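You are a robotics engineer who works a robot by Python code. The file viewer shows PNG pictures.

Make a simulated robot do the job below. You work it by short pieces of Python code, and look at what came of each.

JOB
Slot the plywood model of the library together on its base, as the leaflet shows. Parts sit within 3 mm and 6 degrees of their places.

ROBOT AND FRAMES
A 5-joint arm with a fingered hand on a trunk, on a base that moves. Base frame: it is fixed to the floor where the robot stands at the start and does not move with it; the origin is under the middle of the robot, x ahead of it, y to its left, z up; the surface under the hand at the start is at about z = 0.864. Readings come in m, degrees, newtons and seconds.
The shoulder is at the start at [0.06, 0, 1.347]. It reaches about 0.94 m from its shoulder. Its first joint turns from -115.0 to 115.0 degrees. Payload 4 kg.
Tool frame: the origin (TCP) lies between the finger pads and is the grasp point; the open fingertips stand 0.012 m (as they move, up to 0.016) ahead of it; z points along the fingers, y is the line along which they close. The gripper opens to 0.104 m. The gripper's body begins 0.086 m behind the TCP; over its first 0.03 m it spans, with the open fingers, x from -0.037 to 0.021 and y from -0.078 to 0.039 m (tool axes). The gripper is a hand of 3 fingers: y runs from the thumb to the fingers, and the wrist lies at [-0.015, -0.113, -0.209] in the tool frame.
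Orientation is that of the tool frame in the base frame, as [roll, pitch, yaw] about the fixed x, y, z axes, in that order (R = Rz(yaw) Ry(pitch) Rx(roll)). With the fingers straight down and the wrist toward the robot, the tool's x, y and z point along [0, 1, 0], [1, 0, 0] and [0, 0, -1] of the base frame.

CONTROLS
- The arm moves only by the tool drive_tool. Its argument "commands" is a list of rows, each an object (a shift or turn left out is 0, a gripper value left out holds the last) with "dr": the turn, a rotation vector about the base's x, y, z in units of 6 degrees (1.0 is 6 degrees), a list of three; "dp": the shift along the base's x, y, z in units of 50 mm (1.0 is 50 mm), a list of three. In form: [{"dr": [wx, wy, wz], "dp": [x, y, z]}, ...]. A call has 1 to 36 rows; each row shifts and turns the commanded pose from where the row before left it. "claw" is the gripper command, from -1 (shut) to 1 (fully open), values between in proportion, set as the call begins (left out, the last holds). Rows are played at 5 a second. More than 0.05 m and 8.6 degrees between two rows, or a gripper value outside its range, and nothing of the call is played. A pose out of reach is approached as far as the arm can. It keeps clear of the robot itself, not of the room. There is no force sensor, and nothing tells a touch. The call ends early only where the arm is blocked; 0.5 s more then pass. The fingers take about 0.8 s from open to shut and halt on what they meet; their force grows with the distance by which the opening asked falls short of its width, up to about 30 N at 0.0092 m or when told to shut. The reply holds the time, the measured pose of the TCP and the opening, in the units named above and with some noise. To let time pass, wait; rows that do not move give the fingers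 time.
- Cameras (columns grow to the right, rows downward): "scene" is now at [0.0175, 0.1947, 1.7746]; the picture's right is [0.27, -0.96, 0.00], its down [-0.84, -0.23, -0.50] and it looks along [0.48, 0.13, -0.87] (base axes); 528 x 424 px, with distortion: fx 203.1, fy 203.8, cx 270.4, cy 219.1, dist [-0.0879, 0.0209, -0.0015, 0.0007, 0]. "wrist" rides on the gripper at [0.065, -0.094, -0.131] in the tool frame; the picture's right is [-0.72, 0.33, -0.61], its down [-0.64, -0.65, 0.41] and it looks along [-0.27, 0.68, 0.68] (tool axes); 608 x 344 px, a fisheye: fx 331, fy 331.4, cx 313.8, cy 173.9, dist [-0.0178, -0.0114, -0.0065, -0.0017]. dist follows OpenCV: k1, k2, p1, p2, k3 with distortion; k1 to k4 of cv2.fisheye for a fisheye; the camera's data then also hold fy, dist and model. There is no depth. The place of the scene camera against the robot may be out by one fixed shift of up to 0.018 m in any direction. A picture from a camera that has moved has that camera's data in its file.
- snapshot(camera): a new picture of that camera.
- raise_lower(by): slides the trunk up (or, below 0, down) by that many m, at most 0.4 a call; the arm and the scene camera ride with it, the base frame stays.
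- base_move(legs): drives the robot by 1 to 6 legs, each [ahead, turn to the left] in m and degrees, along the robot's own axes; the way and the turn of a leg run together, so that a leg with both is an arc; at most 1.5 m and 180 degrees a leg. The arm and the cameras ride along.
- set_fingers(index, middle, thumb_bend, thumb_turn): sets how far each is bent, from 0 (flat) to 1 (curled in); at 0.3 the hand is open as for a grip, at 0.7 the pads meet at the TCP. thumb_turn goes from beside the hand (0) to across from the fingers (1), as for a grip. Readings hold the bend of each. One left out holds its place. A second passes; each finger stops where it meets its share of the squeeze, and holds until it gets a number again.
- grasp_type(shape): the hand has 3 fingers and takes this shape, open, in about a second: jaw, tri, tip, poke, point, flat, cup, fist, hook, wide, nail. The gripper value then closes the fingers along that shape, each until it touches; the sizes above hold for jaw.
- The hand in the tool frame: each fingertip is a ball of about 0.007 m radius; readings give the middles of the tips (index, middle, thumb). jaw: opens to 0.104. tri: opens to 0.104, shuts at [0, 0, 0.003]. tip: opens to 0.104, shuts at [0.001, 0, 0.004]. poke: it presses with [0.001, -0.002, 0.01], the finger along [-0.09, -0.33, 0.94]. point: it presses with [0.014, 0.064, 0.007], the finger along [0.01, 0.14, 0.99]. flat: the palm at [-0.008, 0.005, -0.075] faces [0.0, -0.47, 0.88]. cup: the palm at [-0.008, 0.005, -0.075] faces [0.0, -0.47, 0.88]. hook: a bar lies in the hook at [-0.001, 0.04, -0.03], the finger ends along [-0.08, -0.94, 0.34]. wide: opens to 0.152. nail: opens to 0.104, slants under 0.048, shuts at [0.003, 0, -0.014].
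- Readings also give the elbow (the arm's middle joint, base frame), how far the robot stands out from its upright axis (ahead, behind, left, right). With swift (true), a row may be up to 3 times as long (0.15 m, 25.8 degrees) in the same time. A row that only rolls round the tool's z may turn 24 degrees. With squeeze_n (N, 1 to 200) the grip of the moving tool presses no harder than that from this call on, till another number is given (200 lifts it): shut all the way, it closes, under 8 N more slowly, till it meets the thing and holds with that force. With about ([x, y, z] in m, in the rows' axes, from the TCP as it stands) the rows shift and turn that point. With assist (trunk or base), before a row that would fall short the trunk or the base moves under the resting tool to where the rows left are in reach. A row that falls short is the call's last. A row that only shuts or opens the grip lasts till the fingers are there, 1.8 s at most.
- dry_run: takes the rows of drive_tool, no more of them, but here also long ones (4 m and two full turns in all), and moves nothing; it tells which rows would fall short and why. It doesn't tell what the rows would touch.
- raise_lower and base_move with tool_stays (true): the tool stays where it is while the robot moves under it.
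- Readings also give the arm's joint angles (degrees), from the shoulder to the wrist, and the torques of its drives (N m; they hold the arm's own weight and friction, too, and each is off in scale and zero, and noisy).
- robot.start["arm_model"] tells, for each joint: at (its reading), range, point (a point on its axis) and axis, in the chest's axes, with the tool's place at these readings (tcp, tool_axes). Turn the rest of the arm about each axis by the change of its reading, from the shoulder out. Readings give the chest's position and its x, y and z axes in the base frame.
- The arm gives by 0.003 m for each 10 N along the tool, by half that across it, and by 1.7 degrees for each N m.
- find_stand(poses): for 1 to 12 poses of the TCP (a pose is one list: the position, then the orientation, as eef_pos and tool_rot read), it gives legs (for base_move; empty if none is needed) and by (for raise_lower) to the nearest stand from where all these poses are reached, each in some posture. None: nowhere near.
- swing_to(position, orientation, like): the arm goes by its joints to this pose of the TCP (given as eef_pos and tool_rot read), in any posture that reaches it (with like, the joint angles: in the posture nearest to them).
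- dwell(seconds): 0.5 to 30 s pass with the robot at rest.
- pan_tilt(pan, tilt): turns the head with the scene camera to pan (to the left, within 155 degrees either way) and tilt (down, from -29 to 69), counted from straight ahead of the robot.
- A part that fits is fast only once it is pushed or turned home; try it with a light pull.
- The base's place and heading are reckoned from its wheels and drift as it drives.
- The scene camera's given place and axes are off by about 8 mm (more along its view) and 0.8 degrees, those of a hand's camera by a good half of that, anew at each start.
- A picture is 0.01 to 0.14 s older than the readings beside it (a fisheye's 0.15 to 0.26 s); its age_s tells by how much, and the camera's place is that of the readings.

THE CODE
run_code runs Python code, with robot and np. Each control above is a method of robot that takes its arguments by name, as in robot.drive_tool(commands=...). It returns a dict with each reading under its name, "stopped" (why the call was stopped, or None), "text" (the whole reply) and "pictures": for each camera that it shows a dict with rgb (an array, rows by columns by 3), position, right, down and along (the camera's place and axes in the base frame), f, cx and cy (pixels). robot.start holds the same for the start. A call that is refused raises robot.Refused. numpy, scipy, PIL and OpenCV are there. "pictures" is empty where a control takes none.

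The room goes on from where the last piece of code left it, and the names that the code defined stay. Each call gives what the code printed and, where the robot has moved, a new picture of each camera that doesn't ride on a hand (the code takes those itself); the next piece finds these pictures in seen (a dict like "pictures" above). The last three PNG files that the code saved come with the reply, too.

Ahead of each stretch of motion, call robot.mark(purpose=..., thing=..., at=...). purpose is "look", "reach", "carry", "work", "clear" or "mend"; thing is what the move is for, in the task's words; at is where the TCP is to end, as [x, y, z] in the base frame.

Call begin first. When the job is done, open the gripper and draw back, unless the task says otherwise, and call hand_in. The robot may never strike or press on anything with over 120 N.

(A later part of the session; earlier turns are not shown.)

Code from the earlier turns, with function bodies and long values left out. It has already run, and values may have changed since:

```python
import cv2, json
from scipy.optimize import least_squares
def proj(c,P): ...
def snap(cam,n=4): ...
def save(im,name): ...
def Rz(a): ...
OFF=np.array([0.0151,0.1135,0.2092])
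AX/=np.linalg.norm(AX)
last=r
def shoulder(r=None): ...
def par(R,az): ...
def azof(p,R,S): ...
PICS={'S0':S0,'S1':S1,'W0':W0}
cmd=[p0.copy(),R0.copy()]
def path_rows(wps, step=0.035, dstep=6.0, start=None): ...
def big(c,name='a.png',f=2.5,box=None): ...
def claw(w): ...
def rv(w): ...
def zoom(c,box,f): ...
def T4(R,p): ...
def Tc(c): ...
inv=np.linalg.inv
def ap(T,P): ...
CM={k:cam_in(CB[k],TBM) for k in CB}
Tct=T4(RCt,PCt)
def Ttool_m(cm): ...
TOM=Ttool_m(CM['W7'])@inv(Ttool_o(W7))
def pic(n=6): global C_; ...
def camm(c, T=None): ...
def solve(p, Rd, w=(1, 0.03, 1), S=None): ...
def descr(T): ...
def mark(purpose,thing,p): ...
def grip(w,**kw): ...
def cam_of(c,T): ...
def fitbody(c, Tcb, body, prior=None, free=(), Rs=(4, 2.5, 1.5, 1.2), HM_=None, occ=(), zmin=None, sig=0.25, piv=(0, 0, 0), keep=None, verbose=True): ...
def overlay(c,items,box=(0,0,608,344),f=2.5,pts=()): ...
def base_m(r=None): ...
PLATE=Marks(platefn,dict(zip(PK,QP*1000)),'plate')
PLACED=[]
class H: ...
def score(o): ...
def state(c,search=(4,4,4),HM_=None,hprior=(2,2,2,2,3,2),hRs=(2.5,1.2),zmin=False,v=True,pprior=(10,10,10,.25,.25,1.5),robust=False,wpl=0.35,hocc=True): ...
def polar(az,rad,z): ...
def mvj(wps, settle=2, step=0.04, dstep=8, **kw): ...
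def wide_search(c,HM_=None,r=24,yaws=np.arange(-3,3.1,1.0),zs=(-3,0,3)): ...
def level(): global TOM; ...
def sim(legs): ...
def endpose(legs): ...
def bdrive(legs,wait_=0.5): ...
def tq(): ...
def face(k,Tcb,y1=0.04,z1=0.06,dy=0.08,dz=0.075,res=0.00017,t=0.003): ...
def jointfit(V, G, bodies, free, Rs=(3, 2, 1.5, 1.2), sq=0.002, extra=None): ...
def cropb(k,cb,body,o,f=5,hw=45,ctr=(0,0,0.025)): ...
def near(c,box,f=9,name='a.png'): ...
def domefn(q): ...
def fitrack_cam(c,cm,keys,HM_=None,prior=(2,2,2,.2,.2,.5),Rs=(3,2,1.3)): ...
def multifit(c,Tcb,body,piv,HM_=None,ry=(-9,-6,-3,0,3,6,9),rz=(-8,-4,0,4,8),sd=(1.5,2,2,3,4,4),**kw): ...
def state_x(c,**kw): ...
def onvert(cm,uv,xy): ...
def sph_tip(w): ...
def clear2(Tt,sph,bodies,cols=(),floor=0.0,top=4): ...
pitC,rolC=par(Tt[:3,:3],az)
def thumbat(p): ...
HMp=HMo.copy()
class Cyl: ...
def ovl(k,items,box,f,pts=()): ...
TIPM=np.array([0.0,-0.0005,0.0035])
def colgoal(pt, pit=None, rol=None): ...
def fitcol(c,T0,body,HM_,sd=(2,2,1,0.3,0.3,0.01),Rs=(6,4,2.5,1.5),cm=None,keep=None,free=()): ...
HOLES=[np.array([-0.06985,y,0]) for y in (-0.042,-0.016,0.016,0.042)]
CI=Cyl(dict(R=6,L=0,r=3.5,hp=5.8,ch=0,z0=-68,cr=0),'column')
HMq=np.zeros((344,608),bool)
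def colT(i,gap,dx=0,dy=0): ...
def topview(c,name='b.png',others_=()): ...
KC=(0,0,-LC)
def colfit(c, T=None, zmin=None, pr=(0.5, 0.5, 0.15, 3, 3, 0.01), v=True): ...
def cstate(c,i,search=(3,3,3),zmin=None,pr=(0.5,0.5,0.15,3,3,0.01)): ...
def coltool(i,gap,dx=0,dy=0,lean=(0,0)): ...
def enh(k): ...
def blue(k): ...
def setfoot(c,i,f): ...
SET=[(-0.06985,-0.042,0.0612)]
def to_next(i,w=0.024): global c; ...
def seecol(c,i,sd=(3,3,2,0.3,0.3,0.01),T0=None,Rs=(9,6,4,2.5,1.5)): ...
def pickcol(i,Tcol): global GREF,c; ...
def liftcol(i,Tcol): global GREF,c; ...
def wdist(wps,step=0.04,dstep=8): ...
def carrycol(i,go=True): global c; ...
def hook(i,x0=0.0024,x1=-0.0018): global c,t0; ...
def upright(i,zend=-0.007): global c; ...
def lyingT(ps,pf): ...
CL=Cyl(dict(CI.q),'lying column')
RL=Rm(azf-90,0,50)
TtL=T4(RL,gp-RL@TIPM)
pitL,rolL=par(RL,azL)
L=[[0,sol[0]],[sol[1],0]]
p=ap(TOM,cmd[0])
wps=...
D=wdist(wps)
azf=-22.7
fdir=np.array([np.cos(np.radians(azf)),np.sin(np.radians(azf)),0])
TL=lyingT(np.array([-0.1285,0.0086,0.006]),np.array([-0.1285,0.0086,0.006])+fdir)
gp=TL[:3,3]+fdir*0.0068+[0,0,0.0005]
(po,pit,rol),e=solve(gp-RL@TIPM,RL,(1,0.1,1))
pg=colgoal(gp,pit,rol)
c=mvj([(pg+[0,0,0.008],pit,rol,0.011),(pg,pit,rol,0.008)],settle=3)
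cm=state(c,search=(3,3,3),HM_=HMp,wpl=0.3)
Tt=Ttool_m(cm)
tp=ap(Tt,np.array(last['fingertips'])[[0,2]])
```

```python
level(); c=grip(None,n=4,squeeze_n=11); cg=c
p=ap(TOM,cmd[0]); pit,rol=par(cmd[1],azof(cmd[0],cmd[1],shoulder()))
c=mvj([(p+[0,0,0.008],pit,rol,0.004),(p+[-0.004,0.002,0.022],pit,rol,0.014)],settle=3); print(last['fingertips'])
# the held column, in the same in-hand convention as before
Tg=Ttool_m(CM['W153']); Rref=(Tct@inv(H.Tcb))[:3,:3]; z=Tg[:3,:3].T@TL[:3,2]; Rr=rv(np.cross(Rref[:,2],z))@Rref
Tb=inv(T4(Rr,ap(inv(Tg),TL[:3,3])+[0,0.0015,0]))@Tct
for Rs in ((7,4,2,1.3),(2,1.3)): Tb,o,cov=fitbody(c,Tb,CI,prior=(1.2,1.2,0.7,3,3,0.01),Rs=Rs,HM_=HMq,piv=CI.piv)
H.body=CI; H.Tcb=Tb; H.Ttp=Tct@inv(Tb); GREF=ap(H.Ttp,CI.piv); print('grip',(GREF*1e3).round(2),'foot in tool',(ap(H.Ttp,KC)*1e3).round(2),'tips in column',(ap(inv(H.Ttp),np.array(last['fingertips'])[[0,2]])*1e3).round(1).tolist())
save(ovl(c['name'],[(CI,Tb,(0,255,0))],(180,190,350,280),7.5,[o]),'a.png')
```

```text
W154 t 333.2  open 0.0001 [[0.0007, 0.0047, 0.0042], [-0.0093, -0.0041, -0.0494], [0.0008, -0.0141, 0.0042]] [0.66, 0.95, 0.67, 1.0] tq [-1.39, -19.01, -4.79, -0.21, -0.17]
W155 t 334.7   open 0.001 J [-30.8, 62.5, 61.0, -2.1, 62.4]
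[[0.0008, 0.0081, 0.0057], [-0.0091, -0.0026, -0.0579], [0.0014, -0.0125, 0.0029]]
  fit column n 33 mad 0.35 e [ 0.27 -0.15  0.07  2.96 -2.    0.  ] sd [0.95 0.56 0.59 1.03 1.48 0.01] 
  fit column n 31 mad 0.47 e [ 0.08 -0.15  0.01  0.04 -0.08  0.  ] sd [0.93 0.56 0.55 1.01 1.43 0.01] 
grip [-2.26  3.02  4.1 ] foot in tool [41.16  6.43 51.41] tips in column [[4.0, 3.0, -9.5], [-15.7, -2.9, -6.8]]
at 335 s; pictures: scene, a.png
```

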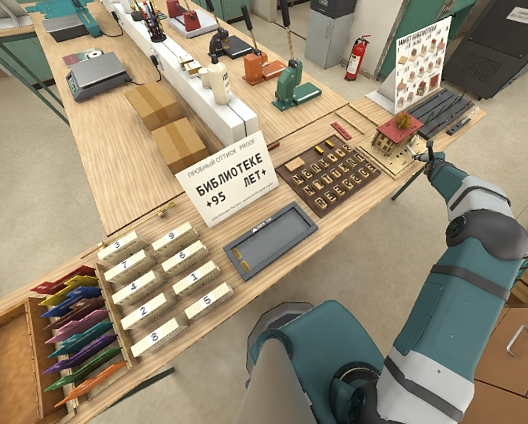

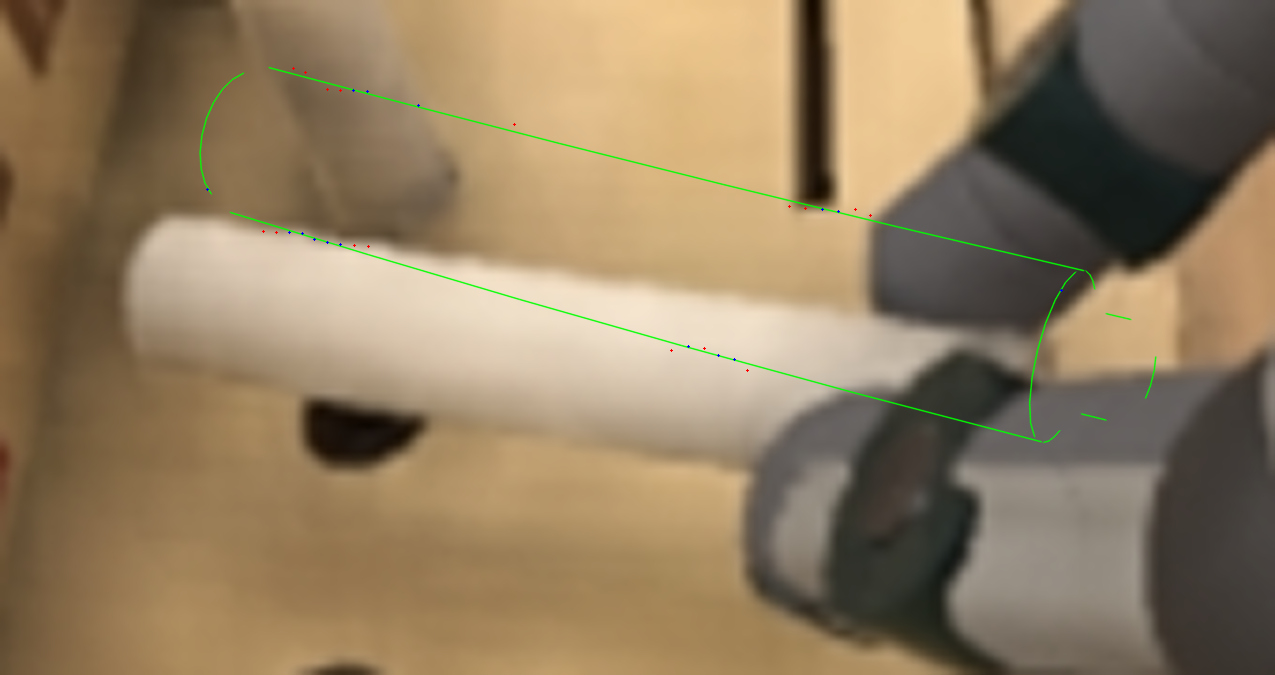

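```python
import inspect
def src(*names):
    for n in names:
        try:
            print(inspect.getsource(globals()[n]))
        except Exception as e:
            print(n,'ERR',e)
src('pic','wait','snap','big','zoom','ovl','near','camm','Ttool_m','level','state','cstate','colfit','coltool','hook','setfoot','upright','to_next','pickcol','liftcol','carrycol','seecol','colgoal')
```

```text
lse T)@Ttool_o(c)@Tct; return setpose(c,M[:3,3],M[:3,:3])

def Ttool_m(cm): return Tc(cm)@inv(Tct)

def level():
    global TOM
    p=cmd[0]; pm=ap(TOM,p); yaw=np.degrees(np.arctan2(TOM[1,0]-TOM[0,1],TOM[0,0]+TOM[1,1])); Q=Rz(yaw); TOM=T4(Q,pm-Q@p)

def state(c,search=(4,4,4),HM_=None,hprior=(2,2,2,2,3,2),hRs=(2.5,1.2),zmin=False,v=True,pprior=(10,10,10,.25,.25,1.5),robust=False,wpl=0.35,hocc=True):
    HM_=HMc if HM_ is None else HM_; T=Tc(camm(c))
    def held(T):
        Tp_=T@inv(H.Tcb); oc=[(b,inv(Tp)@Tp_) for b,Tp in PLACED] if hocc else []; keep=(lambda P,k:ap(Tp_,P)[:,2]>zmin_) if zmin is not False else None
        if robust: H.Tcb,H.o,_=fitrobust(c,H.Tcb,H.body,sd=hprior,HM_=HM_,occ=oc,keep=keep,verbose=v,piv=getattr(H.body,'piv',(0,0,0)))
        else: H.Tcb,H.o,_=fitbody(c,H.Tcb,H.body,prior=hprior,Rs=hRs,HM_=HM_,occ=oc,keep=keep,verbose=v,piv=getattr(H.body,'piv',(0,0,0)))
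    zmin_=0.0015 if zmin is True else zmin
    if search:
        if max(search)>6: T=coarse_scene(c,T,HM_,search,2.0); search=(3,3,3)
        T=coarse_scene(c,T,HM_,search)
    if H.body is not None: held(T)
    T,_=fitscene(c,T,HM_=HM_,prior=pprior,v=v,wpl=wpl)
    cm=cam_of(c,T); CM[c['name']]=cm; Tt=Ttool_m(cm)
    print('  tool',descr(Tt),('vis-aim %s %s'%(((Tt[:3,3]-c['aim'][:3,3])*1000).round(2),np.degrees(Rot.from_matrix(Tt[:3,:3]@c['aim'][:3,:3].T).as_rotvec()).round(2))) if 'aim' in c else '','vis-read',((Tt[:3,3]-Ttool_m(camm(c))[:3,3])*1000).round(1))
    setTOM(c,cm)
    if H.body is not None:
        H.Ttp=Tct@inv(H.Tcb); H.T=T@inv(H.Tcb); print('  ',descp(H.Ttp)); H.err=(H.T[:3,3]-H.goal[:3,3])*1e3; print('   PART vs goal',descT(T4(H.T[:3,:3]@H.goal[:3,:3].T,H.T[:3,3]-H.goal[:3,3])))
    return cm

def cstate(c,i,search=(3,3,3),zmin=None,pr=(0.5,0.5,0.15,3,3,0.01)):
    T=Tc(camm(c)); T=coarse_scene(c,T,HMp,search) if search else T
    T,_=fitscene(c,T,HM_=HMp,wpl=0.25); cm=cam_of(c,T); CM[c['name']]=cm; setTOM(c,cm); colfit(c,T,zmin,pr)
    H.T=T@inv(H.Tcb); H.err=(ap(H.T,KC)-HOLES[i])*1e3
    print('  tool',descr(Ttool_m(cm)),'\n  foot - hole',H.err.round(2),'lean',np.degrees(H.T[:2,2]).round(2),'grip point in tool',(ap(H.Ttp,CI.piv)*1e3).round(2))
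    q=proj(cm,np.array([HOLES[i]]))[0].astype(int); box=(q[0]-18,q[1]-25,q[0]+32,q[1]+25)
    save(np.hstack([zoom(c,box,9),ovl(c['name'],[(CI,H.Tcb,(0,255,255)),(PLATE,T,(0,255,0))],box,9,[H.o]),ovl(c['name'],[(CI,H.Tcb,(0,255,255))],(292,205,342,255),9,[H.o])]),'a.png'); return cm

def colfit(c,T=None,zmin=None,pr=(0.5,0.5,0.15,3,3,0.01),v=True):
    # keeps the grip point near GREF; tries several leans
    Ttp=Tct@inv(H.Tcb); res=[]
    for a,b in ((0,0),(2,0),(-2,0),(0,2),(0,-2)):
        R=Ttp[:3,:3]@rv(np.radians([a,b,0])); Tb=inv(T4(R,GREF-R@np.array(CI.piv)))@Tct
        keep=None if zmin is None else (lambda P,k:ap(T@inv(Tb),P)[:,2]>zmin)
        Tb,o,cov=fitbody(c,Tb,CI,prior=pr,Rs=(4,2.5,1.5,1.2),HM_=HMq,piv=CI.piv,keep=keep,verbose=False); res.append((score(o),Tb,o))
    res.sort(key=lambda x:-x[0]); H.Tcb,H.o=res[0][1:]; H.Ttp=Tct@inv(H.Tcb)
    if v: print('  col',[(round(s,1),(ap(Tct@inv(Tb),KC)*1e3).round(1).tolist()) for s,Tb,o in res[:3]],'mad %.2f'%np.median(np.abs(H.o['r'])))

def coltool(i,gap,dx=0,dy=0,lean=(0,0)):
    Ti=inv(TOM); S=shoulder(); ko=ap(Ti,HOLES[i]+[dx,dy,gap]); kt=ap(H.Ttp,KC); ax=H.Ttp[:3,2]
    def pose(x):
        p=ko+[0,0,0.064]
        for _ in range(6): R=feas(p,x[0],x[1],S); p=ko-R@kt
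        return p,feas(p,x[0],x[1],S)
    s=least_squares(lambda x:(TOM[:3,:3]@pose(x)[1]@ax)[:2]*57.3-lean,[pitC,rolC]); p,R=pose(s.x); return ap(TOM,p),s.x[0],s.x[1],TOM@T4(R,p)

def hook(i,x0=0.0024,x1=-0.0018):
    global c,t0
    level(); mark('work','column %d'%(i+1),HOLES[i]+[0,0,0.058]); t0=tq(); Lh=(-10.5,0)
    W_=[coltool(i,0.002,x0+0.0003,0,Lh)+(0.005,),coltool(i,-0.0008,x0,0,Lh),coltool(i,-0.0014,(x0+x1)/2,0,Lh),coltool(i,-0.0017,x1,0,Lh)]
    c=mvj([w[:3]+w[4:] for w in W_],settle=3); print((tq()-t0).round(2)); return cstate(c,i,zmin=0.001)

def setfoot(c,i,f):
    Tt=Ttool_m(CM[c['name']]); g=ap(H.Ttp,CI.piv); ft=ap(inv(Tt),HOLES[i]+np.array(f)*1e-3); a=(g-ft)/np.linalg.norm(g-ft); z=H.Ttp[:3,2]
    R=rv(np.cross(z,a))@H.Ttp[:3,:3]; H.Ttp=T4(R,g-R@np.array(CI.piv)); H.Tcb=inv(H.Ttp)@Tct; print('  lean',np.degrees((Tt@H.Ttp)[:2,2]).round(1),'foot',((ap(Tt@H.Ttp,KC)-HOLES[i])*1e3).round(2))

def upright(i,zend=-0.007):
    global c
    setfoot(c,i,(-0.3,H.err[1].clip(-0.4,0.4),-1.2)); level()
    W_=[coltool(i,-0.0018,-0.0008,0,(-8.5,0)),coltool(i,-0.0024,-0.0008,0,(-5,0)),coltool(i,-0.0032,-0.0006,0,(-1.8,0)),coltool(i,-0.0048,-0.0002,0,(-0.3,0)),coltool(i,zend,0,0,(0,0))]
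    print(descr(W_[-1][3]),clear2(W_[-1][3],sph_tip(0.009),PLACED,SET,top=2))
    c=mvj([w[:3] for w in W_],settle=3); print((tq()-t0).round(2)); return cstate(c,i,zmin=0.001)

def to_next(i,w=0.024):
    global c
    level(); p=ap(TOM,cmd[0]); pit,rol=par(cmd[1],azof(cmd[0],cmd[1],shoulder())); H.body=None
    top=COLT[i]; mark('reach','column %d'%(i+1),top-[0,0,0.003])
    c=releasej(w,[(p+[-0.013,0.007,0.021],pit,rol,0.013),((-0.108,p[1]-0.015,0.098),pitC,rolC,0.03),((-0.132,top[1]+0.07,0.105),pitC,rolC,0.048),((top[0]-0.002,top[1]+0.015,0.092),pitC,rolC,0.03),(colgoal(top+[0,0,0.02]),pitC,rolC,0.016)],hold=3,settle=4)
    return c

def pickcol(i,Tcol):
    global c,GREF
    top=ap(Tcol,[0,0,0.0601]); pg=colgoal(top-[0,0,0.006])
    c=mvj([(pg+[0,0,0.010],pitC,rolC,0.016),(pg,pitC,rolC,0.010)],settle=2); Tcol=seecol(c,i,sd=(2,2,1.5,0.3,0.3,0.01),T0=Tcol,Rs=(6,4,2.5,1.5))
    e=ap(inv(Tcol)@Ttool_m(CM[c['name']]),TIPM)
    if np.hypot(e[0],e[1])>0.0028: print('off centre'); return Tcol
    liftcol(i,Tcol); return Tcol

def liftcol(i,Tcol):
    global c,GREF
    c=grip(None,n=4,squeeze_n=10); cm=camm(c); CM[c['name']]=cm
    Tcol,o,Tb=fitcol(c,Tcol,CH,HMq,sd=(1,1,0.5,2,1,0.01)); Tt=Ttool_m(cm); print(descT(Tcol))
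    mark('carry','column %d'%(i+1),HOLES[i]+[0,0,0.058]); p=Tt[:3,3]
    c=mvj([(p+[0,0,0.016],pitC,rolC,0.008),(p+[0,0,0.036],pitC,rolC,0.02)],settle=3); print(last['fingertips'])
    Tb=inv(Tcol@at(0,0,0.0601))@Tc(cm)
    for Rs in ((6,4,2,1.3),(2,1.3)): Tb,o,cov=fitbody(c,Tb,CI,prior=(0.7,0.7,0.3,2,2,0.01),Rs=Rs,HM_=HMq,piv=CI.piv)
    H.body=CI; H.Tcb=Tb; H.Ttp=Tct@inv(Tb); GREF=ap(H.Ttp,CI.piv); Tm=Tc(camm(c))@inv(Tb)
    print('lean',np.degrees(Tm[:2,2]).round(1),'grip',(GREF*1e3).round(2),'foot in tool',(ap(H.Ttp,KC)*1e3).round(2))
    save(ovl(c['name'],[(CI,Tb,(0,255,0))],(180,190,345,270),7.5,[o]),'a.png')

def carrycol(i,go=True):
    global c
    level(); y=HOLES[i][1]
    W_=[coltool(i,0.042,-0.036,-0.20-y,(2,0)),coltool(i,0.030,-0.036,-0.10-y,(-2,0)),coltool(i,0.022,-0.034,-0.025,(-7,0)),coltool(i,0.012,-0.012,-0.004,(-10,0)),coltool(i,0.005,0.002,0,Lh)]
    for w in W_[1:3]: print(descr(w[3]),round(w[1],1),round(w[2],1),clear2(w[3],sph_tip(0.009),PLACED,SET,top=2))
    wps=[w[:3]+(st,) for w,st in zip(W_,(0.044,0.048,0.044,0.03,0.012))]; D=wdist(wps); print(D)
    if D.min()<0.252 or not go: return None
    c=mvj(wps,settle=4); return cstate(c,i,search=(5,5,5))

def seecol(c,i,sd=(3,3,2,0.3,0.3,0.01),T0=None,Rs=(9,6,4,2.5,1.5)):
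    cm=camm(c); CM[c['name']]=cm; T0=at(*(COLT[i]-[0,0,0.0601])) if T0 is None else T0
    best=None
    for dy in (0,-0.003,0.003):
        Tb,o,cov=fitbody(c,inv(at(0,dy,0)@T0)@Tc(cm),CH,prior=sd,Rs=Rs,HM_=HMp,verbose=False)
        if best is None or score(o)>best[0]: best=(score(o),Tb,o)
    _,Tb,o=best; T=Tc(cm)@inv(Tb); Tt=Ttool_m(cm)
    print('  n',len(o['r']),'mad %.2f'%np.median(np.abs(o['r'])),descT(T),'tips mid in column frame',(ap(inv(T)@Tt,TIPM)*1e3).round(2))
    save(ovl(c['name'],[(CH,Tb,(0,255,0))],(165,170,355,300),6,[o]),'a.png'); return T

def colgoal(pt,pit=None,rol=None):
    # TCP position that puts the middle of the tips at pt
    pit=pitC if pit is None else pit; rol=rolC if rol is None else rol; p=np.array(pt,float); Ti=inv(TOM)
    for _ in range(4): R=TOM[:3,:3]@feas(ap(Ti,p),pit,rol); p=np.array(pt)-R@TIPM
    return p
at 335 s; pictures: none, as the robot has not moved
```

```python
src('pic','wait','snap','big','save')
c2=pic(); print(c2['name'])
save(cv2.resize(c2['rgb'],None,fx=2.2,fy=2.2,interpolation=cv2.INTER_CUBIC),'a.png')
save(zoom(c2,(170,170,370,300),6),'b.png')
print(descr(Ttool_m(camm(c2))), last['opening'], last['joint angles'])
print(CI.piv,KC,TIPM)
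```

```text
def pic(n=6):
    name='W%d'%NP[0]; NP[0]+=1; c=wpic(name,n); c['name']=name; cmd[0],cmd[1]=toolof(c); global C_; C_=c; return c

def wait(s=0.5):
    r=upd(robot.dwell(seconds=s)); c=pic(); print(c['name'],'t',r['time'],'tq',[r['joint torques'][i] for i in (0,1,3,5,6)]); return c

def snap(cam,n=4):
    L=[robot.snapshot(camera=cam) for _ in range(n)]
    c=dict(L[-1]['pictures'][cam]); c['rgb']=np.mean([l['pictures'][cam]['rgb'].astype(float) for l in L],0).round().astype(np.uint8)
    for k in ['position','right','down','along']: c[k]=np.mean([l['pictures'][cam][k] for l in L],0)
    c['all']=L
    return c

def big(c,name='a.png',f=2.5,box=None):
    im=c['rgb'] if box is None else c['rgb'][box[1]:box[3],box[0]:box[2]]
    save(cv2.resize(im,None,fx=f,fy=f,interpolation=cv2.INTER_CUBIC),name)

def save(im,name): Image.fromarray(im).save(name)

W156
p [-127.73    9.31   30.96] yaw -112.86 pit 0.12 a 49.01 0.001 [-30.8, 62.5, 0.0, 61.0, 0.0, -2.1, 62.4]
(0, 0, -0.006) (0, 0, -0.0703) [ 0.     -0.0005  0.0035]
at 335 s; pictures: a.png, b.png
```

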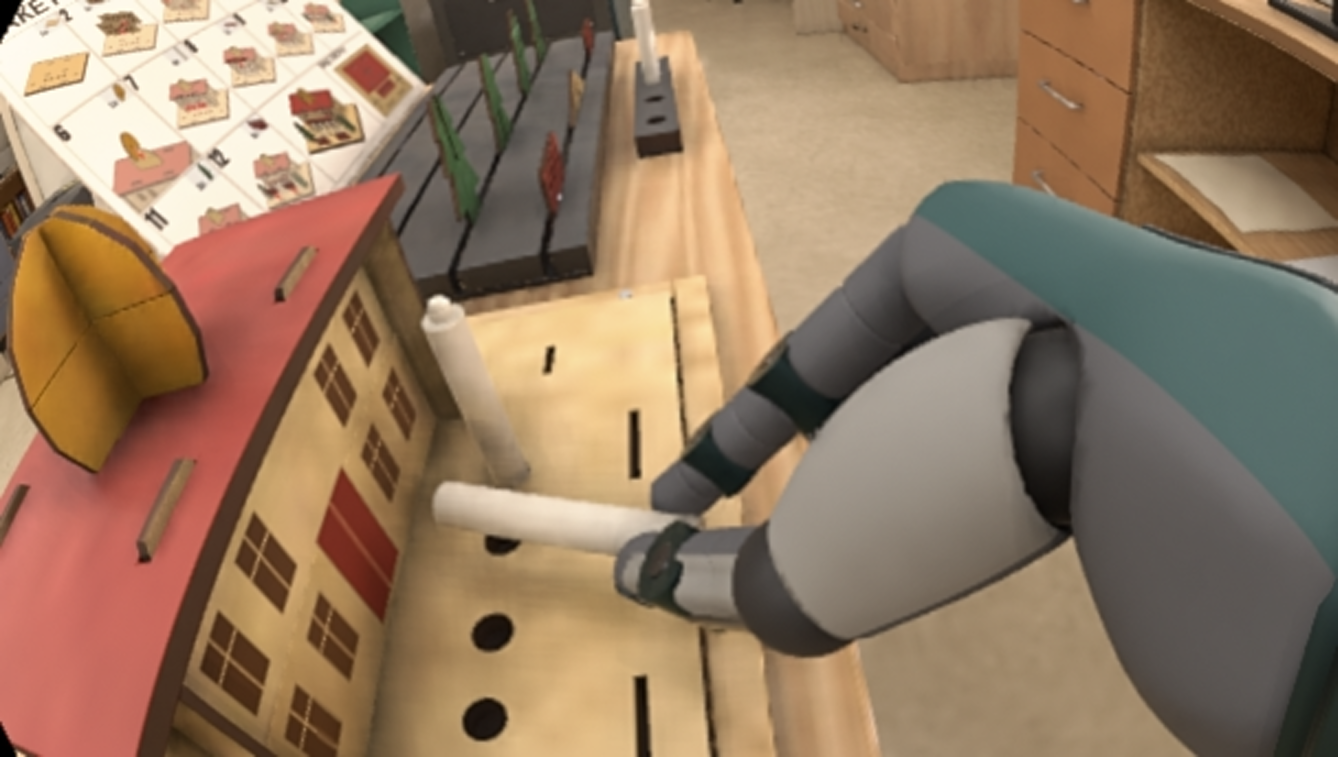

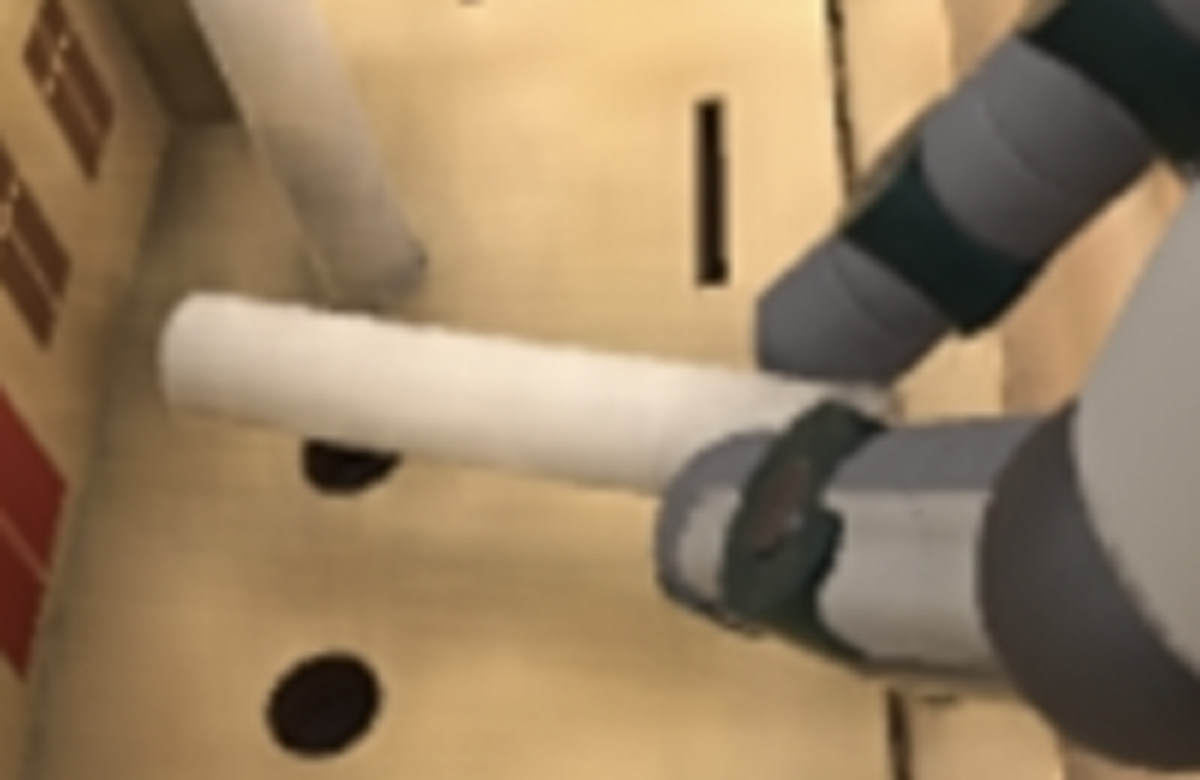

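```python
c=c2
ct=cam_of(c,Tct)   # camera in tool frame
def ray(cm,q):
    s=least_squares(lambda x:proj(cm,np.array([cm['position']+cm['along']+x[0]*np.array(cm['right'])+x[1]*np.array(cm['down'])]))[0]-q,[0,0]); d=cm['along']+s.x[0]*np.array(cm['right'])+s.x[1]*np.array(cm['down']); return d/np.linalg.norm(d)
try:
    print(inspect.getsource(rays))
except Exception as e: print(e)
ct={**ct,'position':np.array(ct['position']),'along':np.array(ct['along'])}
d1=ray(ct,np.array([203,229.0])); d2=ray(ct,np.array([308,243.0])); o=ct['position']
mid=np.array([0.001,-0.002,0.004]); s2=(mid-o)@d2; g=o+s2*d2; print(s2,g*1e3)
res=[]
for ds in (-0.004,0,0.004):
  g=o+(s2+ds)*d2
  for L in (0.060,0.064):
    b=(g-o)@d1; s1=b+np.sqrt(b*b-((g-o)@(g-o)-L*L)); f=o+s1*d1; z=(g-f)/np.linalg.norm(g-f)
    x=np.cross([0,1,0],z); x/=np.linalg.norm(x); R=np.c_[x,np.cross(z,x),z]; Ttp=T4(R,f+z*0.0703)
    Tb=inv(Ttp)@Tct
    for Rs in ((5,3,2,1.3),(2,1.3)): Tb,o_,cov=fitbody(c,Tb,CI,prior=(2,2,2,4,4,0.01),Rs=Rs,HM_=HMq,piv=CI.piv,verbose=False)
    T=Tct@inv(Tb); res.append((score(o_),Tb,o_)); print(round(score(o_),1),len(o_['r']),'grip',(ap(T,CI.piv)*1e3).round(1),'foot',(ap(T,KC)*1e3).round(1),'axis',T[:3,2].round(3))
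res.sort(key=lambda x:-x[0]); _,Tb,o_=res[0]
save(ovl(c['name'],[(CI,Tb,(0,255,0))],(180,190,345,270),7.5,[o_]),'a.png')
```

```text
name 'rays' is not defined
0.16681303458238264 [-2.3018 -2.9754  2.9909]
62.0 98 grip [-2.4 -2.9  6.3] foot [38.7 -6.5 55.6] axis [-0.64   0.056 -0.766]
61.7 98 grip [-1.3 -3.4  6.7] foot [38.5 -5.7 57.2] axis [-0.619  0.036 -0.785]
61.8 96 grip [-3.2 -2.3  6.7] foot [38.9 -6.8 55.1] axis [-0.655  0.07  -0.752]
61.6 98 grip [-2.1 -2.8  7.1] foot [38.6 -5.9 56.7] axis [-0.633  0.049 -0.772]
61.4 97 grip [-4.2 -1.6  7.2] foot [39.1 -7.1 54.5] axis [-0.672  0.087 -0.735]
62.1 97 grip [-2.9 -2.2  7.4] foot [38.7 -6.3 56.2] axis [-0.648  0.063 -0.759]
at 335 s; pictures: a.png
```

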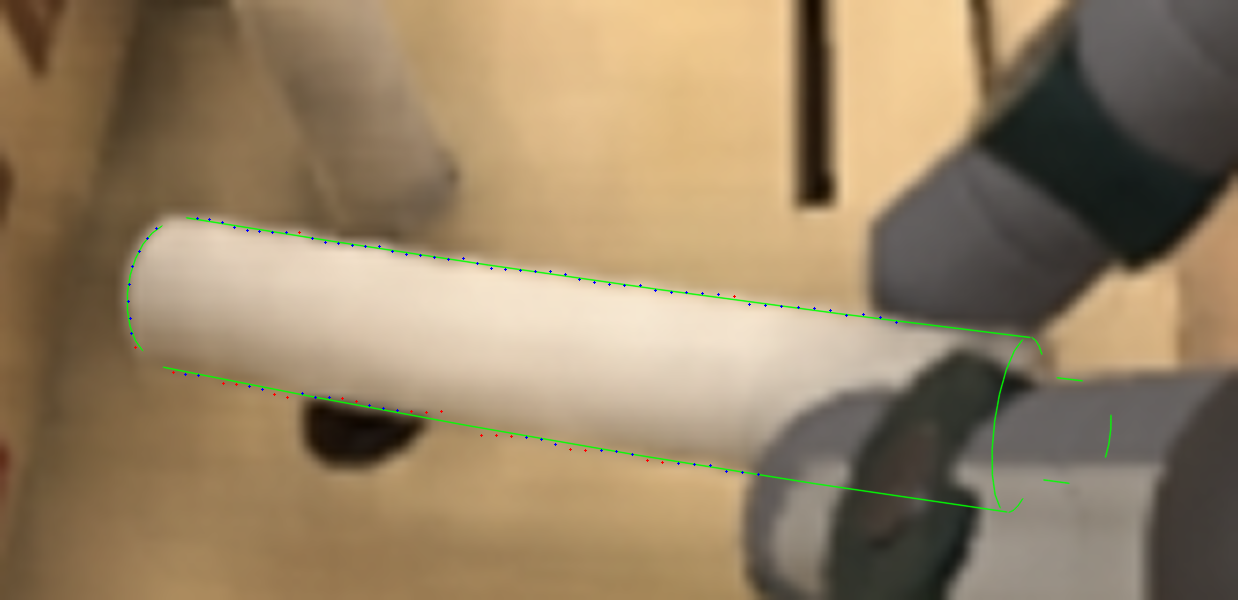

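```python
H.body=CI; H.Tcb=Tb; H.Ttp=Tct@inv(Tb); H.o=o_; GREF=ap(H.Ttp,CI.piv)
print([k for k in c.keys()])
for k in ['W%d'%i for i in range(128,157)]:
    if k in PICS:
        p=PICS[k]; 
        s=''
        if k in CM: s=descr(Ttool_m(CM[k]))
        r=p.get('all',[None])[-1]
        if r is not None: s+=' J '+str([r['joint angles'][i] for i in (0,1,3,5,6)])+' chestz %.3f'%r['chest position'][2]+' tips '+str(np.round(np.array(r['fingertips'])[[0,2]]*1e3,1).tolist())+' op %s'%r['opening']
        print(k,s)
print(base_m(),ap(TOM,shoulder()))
s=snap('scene'); big(s,'b.png')
```

```text
['position', 'right', 'down', 'along', 'f', 'cx', 'cy', 'fy', 'dist', 'model', 'age_s', 'rgb', 'r', 'name', 'co', 'co_id']
W128 p [-128.35 -321.27   87.41] yaw 28.72 pit -0.07 a -41.79
W129 p [-122.52 -320.39   59.73] yaw 28.79 pit -0.12 a -42.03
W130 p [-122.58 -320.32   59.76] yaw 28.79 pit -0.10 a -42.03
W131 
W132 p [-72.73 -44.87  67.99] yaw 58.34 pit 4.93 a -42.45
W133 p [-70.73 -41.51  68.32] yaw 58.48 pit 5.07 a -42.48
W134 p [-70.53 -41.6   66.65] yaw 58.50 pit 5.05 a -42.39
W135 p [-70.09 -41.6   65.2 ] yaw 58.55 pit 5.31 a -42.61
W136 p [-71.06 -41.33  67.56] yaw 58.59 pit 5.16 a -42.46
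W137 p [-79.29 -42.08  69.39] yaw 63.15 pit 8.93 a -53.25
W138 p [-85.65 -43.38  64.47] yaw 63.57 pit 7.93 a -53.66
W139 p [-71.34 -43.94  61.91] yaw 59.62 pit 2.73 a -42.72
W140 p [-70.68 -43.39  56.82] yaw 59.64 pit 2.92 a -42.88
W141 p [-125.05 -366.18   82.78] yaw 23.63 pit -0.49 a -41.83
W142 p [-125.99 -366.7    56.28] yaw 23.19 pit 0.10 a -41.92
W143 p [-125.99 -366.53   56.37] yaw 23.20 pit 0.10 a -41.92
W144 
W145 p [-129.16 -231.99   99.4 ] yaw 39.19 pit 4.67 a -43.93
W146 p [-81.72 -18.31  74.46] yaw 65.27 pit 8.46 a -52.26
W147 p [-85.79 -16.53  63.08] yaw 66.78 pit 6.37 a -53.62
W148 p [-70.35 -17.28  58.41] yaw 62.22 pit 2.37 a -42.74
W149 p [-70.35 -17.29  58.41] yaw 62.23 pit 2.38 a -42.74
W150 
W151 p [-190.54  288.79  139.53] yaw -102.95 pit 4.06 a 42.72
W152 p [-122.99    5.03   35.84] yaw -112.59 pit -0.33 a 48.87
W153 p [-124.04    8.16    9.97] yaw -112.75 pit -0.09 a 49.38
W154 
W155 
W156 
(np.float64(-0.46994722423314766), np.float64(0.8278152885216403), np.float64(-98.62044988748588)) [-0.4789  0.7685  0.1984]
at 335 s; pictures: b.png
```

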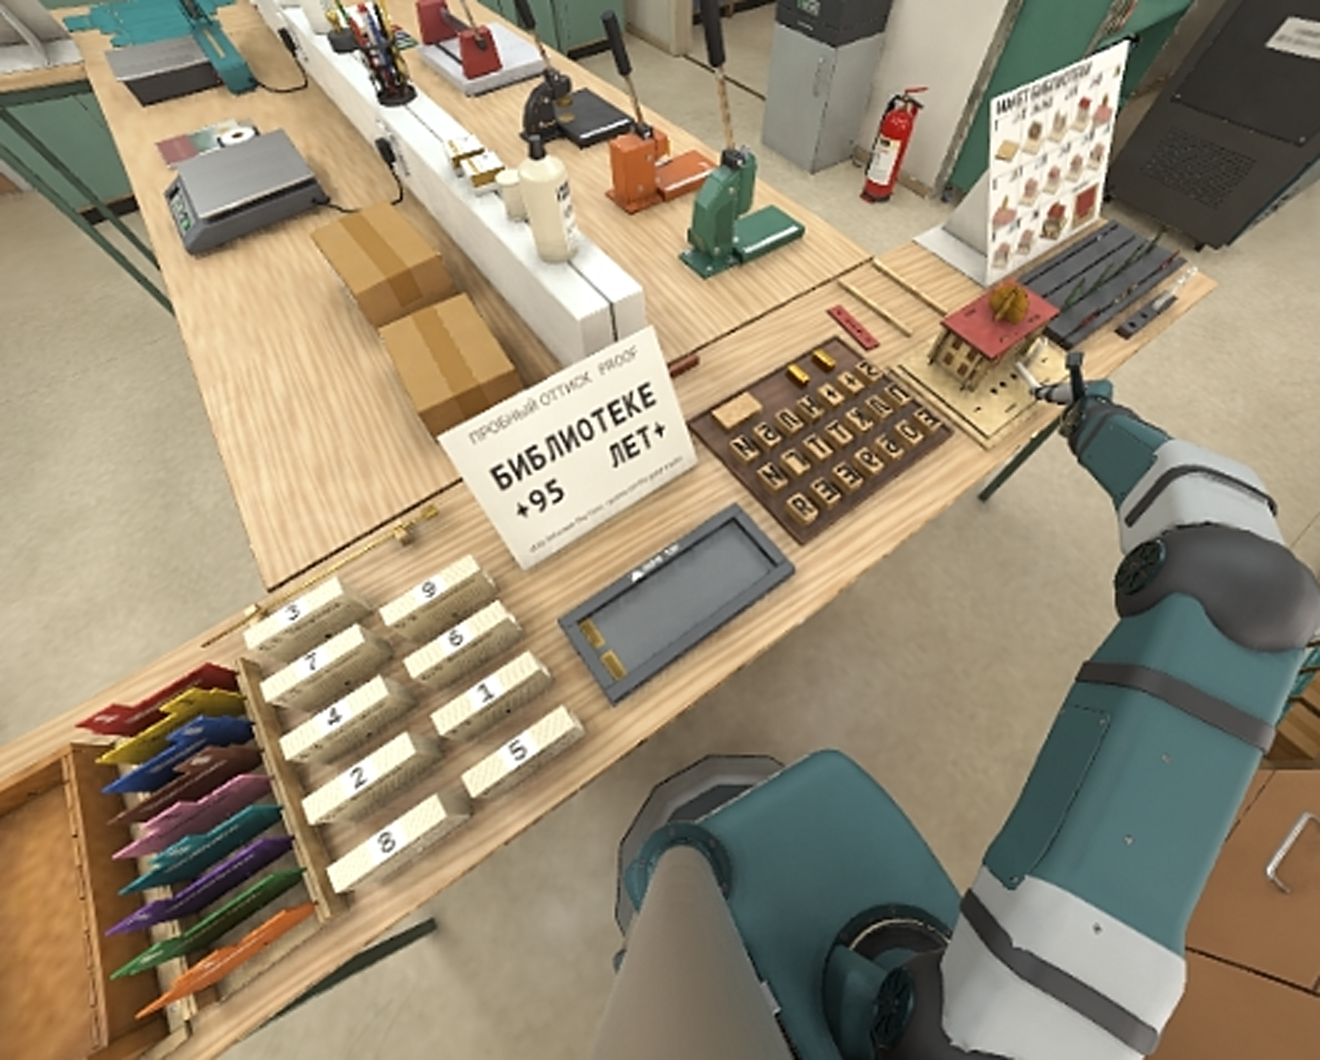

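```python
for k in ['W130','W131','W132','W137','W138','W139','W140','W143','W144','W145','W146','W147','W148','W150','W151','W153','W154','W155','W156']:
    r=PICS[k]['r']; print(k,'J',[r['joint angles'][i] for i in (0,1,3,5,6)],'chestz %.3f'%r['chest position'][2],'tips',np.round(np.array(r['fingertips'])[[0,2]]*1e3,1).tolist(),'op',r['opening'],r['robot x, y, heading'],'tq',[r['joint torques'][i] for i in (0,1,3,5,6)])
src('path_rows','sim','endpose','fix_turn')
print(OFF,AX)
```

```text
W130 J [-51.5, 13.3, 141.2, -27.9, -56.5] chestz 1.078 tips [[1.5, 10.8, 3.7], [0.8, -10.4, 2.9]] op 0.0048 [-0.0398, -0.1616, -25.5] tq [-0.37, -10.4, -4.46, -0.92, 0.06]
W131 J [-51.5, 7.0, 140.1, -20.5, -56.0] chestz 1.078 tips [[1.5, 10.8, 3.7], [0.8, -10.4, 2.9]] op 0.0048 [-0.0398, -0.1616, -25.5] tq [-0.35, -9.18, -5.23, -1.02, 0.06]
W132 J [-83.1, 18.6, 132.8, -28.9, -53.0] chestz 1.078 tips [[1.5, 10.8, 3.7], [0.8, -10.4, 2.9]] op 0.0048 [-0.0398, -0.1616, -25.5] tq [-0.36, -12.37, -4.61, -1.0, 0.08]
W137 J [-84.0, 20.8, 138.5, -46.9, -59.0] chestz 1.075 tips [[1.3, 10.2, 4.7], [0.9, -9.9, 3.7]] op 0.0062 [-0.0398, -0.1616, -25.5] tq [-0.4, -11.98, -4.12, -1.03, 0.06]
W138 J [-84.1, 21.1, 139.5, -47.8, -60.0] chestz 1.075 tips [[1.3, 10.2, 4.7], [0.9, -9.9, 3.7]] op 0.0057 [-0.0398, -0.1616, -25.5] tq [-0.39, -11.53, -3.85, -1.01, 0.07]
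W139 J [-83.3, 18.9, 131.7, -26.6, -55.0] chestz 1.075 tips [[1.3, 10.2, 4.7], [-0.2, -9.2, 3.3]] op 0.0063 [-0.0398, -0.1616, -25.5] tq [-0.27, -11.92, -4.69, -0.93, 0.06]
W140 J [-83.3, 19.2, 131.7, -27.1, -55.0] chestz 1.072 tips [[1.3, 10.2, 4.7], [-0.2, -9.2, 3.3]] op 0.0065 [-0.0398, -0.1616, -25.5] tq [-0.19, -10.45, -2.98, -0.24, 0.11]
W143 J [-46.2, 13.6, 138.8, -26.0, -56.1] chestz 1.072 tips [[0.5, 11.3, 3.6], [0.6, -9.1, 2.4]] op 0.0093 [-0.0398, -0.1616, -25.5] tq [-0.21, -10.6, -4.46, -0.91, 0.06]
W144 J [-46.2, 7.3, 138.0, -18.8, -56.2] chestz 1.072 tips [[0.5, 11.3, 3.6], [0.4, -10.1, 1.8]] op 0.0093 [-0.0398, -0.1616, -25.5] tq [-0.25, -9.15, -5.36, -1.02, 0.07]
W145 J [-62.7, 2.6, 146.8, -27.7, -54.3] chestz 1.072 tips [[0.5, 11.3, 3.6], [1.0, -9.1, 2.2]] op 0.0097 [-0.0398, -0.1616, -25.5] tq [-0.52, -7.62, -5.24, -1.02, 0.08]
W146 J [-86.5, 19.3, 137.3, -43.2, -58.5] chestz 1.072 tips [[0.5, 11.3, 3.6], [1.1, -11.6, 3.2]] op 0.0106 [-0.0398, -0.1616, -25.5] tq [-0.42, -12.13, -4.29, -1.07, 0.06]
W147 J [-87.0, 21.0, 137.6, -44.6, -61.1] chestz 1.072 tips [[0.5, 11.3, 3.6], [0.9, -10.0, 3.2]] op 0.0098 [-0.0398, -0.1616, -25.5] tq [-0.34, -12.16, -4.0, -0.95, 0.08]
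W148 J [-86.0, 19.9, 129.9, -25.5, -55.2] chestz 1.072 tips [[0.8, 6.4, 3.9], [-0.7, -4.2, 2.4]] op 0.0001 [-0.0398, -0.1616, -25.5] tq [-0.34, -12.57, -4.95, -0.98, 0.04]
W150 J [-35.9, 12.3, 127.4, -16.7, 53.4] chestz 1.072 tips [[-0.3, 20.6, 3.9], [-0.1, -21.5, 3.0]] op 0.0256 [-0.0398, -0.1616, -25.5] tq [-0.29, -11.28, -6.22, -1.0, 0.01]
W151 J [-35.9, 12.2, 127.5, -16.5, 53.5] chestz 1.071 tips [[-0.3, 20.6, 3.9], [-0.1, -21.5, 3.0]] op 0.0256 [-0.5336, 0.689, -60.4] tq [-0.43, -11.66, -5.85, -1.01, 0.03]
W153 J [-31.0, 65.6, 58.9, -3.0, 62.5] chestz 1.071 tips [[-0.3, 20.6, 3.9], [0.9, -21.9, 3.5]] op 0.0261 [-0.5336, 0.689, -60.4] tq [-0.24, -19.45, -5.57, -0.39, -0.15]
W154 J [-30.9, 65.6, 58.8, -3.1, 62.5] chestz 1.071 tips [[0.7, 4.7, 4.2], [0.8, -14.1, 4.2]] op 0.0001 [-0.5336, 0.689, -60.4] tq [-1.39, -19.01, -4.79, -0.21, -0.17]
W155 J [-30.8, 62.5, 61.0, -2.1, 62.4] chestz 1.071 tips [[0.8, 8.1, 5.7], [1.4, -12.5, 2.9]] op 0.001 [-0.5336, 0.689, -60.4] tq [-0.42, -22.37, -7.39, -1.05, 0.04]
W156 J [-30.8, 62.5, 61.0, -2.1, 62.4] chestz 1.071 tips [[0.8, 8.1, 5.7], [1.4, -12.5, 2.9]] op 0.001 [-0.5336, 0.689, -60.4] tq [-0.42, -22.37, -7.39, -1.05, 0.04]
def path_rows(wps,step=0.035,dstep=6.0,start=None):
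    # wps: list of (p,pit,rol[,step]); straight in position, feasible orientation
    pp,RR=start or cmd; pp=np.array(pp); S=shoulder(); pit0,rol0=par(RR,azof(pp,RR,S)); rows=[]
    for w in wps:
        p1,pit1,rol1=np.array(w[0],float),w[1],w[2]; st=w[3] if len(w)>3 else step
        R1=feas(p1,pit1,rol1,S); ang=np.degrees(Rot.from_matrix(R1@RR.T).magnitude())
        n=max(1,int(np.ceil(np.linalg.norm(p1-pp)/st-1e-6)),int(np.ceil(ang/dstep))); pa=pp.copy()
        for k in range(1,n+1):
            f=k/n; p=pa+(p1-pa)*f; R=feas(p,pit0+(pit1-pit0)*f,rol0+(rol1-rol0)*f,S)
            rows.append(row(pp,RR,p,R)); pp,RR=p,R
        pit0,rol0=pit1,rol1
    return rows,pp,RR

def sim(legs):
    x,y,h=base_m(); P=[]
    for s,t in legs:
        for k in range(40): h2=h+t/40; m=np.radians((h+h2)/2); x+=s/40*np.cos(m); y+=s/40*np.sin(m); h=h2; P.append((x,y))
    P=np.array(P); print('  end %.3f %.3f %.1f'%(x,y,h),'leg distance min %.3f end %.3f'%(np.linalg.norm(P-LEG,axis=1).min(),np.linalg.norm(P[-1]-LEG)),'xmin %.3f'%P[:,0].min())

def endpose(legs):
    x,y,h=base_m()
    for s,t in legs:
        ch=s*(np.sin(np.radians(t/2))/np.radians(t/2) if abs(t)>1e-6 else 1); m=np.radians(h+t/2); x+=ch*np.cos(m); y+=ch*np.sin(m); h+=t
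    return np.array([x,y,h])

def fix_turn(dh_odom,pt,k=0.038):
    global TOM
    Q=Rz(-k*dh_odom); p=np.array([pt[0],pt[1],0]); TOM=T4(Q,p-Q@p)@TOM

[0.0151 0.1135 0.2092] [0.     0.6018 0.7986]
at 335 s; pictures: none, as the robot has not moved
```

```python
level(); B0=base_m(); B1=np.array([-0.604,-0.14,-64.6])
def TB(b): return T4(Rz(b[2]),[b[0],b[1],0])
pf=np.array([-0.129,-0.215,0.135]); pn=ap(TB(B0)@inv(TB(B1)),pf); print(pn)
p0=ap(TOM,cmd[0]); pit0,rol0=par(cmd[1],azof(cmd[0],cmd[1],shoulder())); print(p0,pit0,rol0)
wps=[(p0+[-0.008,0.012,0.028],pit0,rol0,0.016),(p0+[-0.025,0.06,0.075],pit0-1,rol0-12,0.034),(np.array([-0.15,0.25,0.135]),18,0,0.048),(pn,pitC,rolC,0.048)]
def trace(wps,step=0.04,dstep=8,sph=None,cols=SET,Ttp=None,bodies=None,every=1):
    rows,pp,RR=path_rows([(ap(inv(TOM),w[0]),)+tuple(w[1:]) for w in wps],step,dstep); p,R=np.array(cmd[0]),cmd[1]; S=shoulder()
    for k,r_ in enumerate(rows):
        p=p+np.array(r_['dp'])*0.05; R=rv(np.radians(np.array(r_['dr'])*6))@R; Tt=TOM@T4(R,p)
        if k%every==0 or k==len(rows)-1: print(k,descr(Tt),'wd %.3f'%np.linalg.norm(p-R@OFF-S),'' if Ttp is None else (ap(Tt@Ttp,KC)*1e3).round(),clear2(Tt,sph,bodies or PLACED,cols,top=1) if sph else '')
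    return rows
rows=trace(wps,sph=sph_tip(0.009),Ttp=H.Ttp)
print(robot.dry_run(commands=rows)['text'][:600])
f=lambda x:(endpose([(x[0],x[1]),(0,x[2])])-B1)*[100,100,1]
s=least_squares(f,[0.96,0,33]); print(s.x); sim([(s.x[0],s.x[1]),(0,s.x[2])])
```

```text
[-0.1182  0.4999  0.135 ]
[-0.1277  0.0093  0.031 ] 21.49802034515953 62.34211242887091
0 p [-131.73   15.31   44.96] yaw -112.91 pit 0.09 a 49.04 wd 0.630 [-67.  -5.  37.] [(35.5, 'floor', 'thumb')]
1 p [-135.73   21.31   58.96] yaw -113.02 pit 0.09 a 49.04 wd 0.622 [-71.   1.  51.] [(49.5, 'floor', 'thumb')]
2 p [-141.4    37.31   74.63] yaw -110.79 pit 2.22 a 46.36 wd 0.607 [-76.  19.  64.] [(64.6, 'floor', 'thumb')]
3 p [-147.07   53.31   90.29] yaw -108.42 pit 4.23 a 43.60 wd 0.593 [-82.  37.  76.] [(79.7, 'floor', 'thumb')]
4 p [-152.73   69.31  105.96] yaw -105.92 pit 6.11 a 40.77 wd 0.580 [-88.  55.  88.] [(91.3, 'roof', 'thumb')]
5 p [-152.34   95.13  110.11] yaw -100.43 pit 9.38 a 35.61 wd 0.561 [-89.  86.  86.] [(93.4, 'roof', 'thumb')]
6 p [-151.95  120.94  114.26] yaw -94.48 pit 12.19 a 30.17 wd 0.542 [-90. 116.  85.] [(97.6, 'roof', 'index')]
7 p [-151.56  146.75  118.41] yaw -88.08 pit 14.51 a 24.47 wd 0.524 [-93. 146.  83.] [(103.4, 'roof', 'index')]
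8 p [-151.17  172.56  122.55] yaw -81.28 pit 16.28 a 18.53 wd 0.506 [-96. 175.  81.] [(108.7, 'floor', 'thumb')]
9 p [-150.78  198.38  126.7 ] yaw -74.12 pit 17.47 a 12.43 wd 0.488 [-101.  204.   80.] [(112.5, 'floor', 'thumb')]
10 p [-150.39  224.19  130.85] yaw -66.67 pit 18.05 a 6.22 wd 0.470 [-105.  233.   80.] [(116.5, 'floor', 'thumb')]
11 p [-150.  250.  135.] yaw -59.02 pit 18.00 a -0.00 wd 0.453 [-111.  260.   80.] [(120.6, 'floor', 'thumb')]
12 p [-146.82  274.99  135.  ] yaw -52.46 pit 17.67 a -4.82 wd 0.435 [-113.  286.   77.] [(120.7, 'floor', 'thumb')]
13 p [-143.64  299.98  135.  ] yaw -45.83 pit 16.97 a -9.58 wd 0.419 [-115.  311.   74.] [(120.9, 'floor', 'thumb')]
14 p [-140.46  324.97  135.  ] yaw -39.14 pit 15.90 a -14.24 wd 0.402 [-117.  336.   72.] [(121.1, 'floor', 'thumb')]
15 p [-137.28  349.96  135.  ] yaw -32.43 pit 14.49 a -18.75 wd 0.386 [-119.  360.   70.] [(121.5, 'floor', 'thumb')]
16 p [-134.11  374.95  135.  ] yaw -25.71 pit 12.75 a -23.11 wd 0.370 [-120.  383.   68.] [(121.9, 'floor', 'thumb')]
17 p [-130.93  399.94  135.  ] yaw -19.01 pit 10.71 a -27.28 wd 0.354 [-122.  406.   67.] [(122.5, 'floor', 'thumb')]
18 p [-127.75  424.93  135.  ] yaw -12.32 pit 8.39 a -31.25 wd 0.339 [-123.  428.   67.] [(123.1, 'floor', 'thumb')]
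19 p [-124.57  449.92  135.  ] yaw -5.66 pit 5.82 a -35.03 wd 0.324 [-124.  449.   66.] [(123.7, 'floor', 'thumb')]
20 p [-121.39  474.91  135.  ] yaw 0.98 pit 3.01 a -38.61 wd 0.310 [-124.  470.   67.] [(124.5, 'floor', 'thumb')]
21 p [-118.21  499.9   135.  ] yaw 7.60 pit -0.00 a -42.00 wd 0.297 [-123.  490.   67.] [(124.4, 'floor', 'index')]
every row is in reach
fingertips at the last pose, as now bent (base frame): [[-0.046, 0.651, 1.002], [-0.079, 0.667, 1.056], [-0.062, 0.637, 1.004]]
[ 0.9771  1.4691 32.5514]
  end -0.604 -0.140 -64.6 leg distance min 0.654 end 0.654 xmin -0.604
at 335 s; pictures: scene
```

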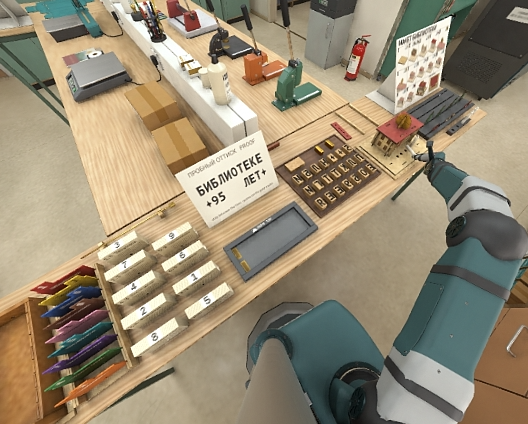

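```python
mark('mend','column 2',HOLES[1]+[0,0,0.058])
c=mvj(wps,settle=1)
print(last['fingertips'])
save(ovl(c['name'],[(CI,H.Tcb,(0,255,0))],(180,190,345,270),7.5),'a.png')
def heldok(c):
    Tb,o,cov=fitbody(c,H.Tcb,CI,prior=(0.7,0.7,0.3,3,3,0.01),Rs=(5,3,2,1.3),HM_=HMq,piv=CI.piv,verbose=False); T=Tct@inv(Tb)
    print('  held',round(score(o),1),len(o['r']),'grip',(ap(T,CI.piv)*1e3).round(1),'foot',(ap(T,KC)*1e3).round(1)); return score(o)>30
if heldok(c):
    c=bdrive([(s.x[0],s.x[1]),(0,s.x[2])]); print(last['fingertips']); heldok(c)
    big(c,'b.png',2.2)
```

```text
W157 t 339.9   open 0.0017 J [-64.6, -4.7, 142.5, -11.5, -56.2]
[[0.0035, 0.002, 0.0033], [-0.0091, -0.0019, -0.0585], [0.0017, -0.0082, 0.0023]]
  held 13.8 31 grip [-2.9 -2.1  7.4] foot [38.  -4.9 56.9]
at 340 s; pictures: scene, a.png
```

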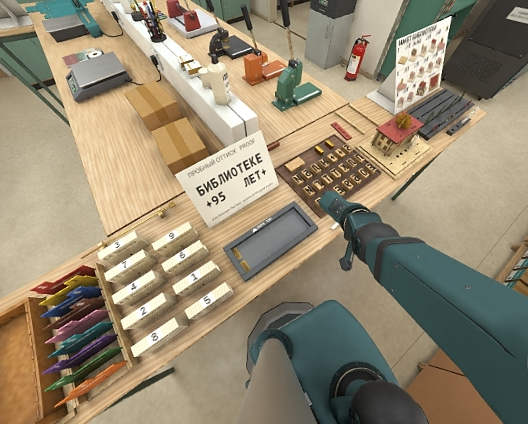

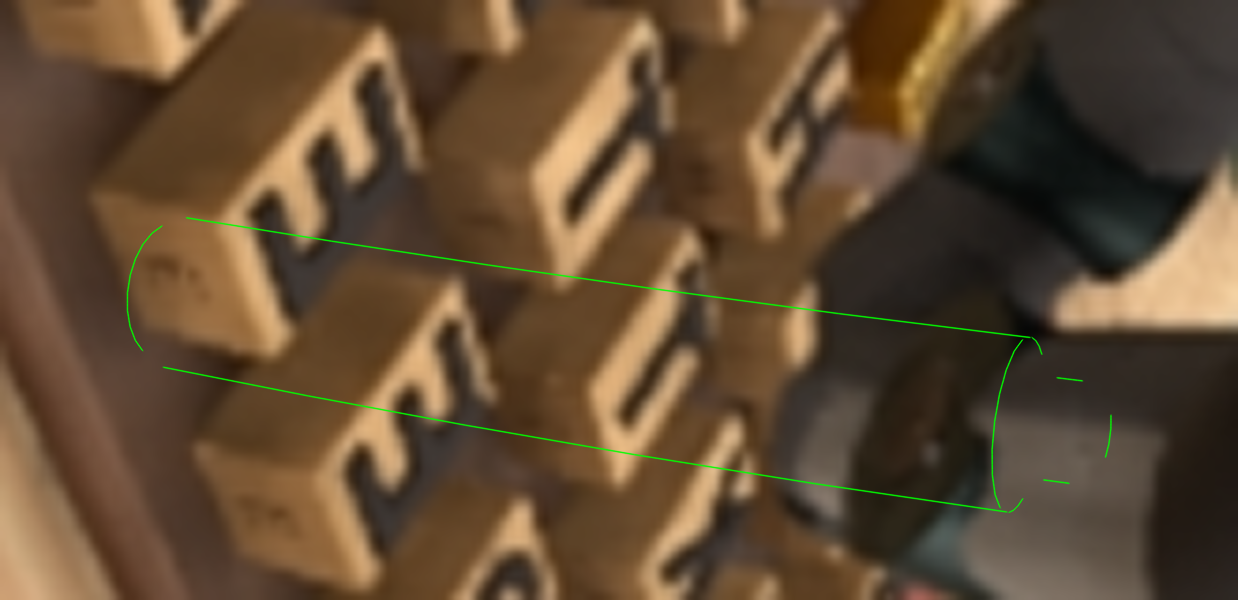

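```python
H.body=None
s=snap('scene',8); big(s,'b.png',5,box=(250,90,490,270)); big(c,'a.png',2.2)
```

```text
at 340 s; pictures: b.png, a.png
```

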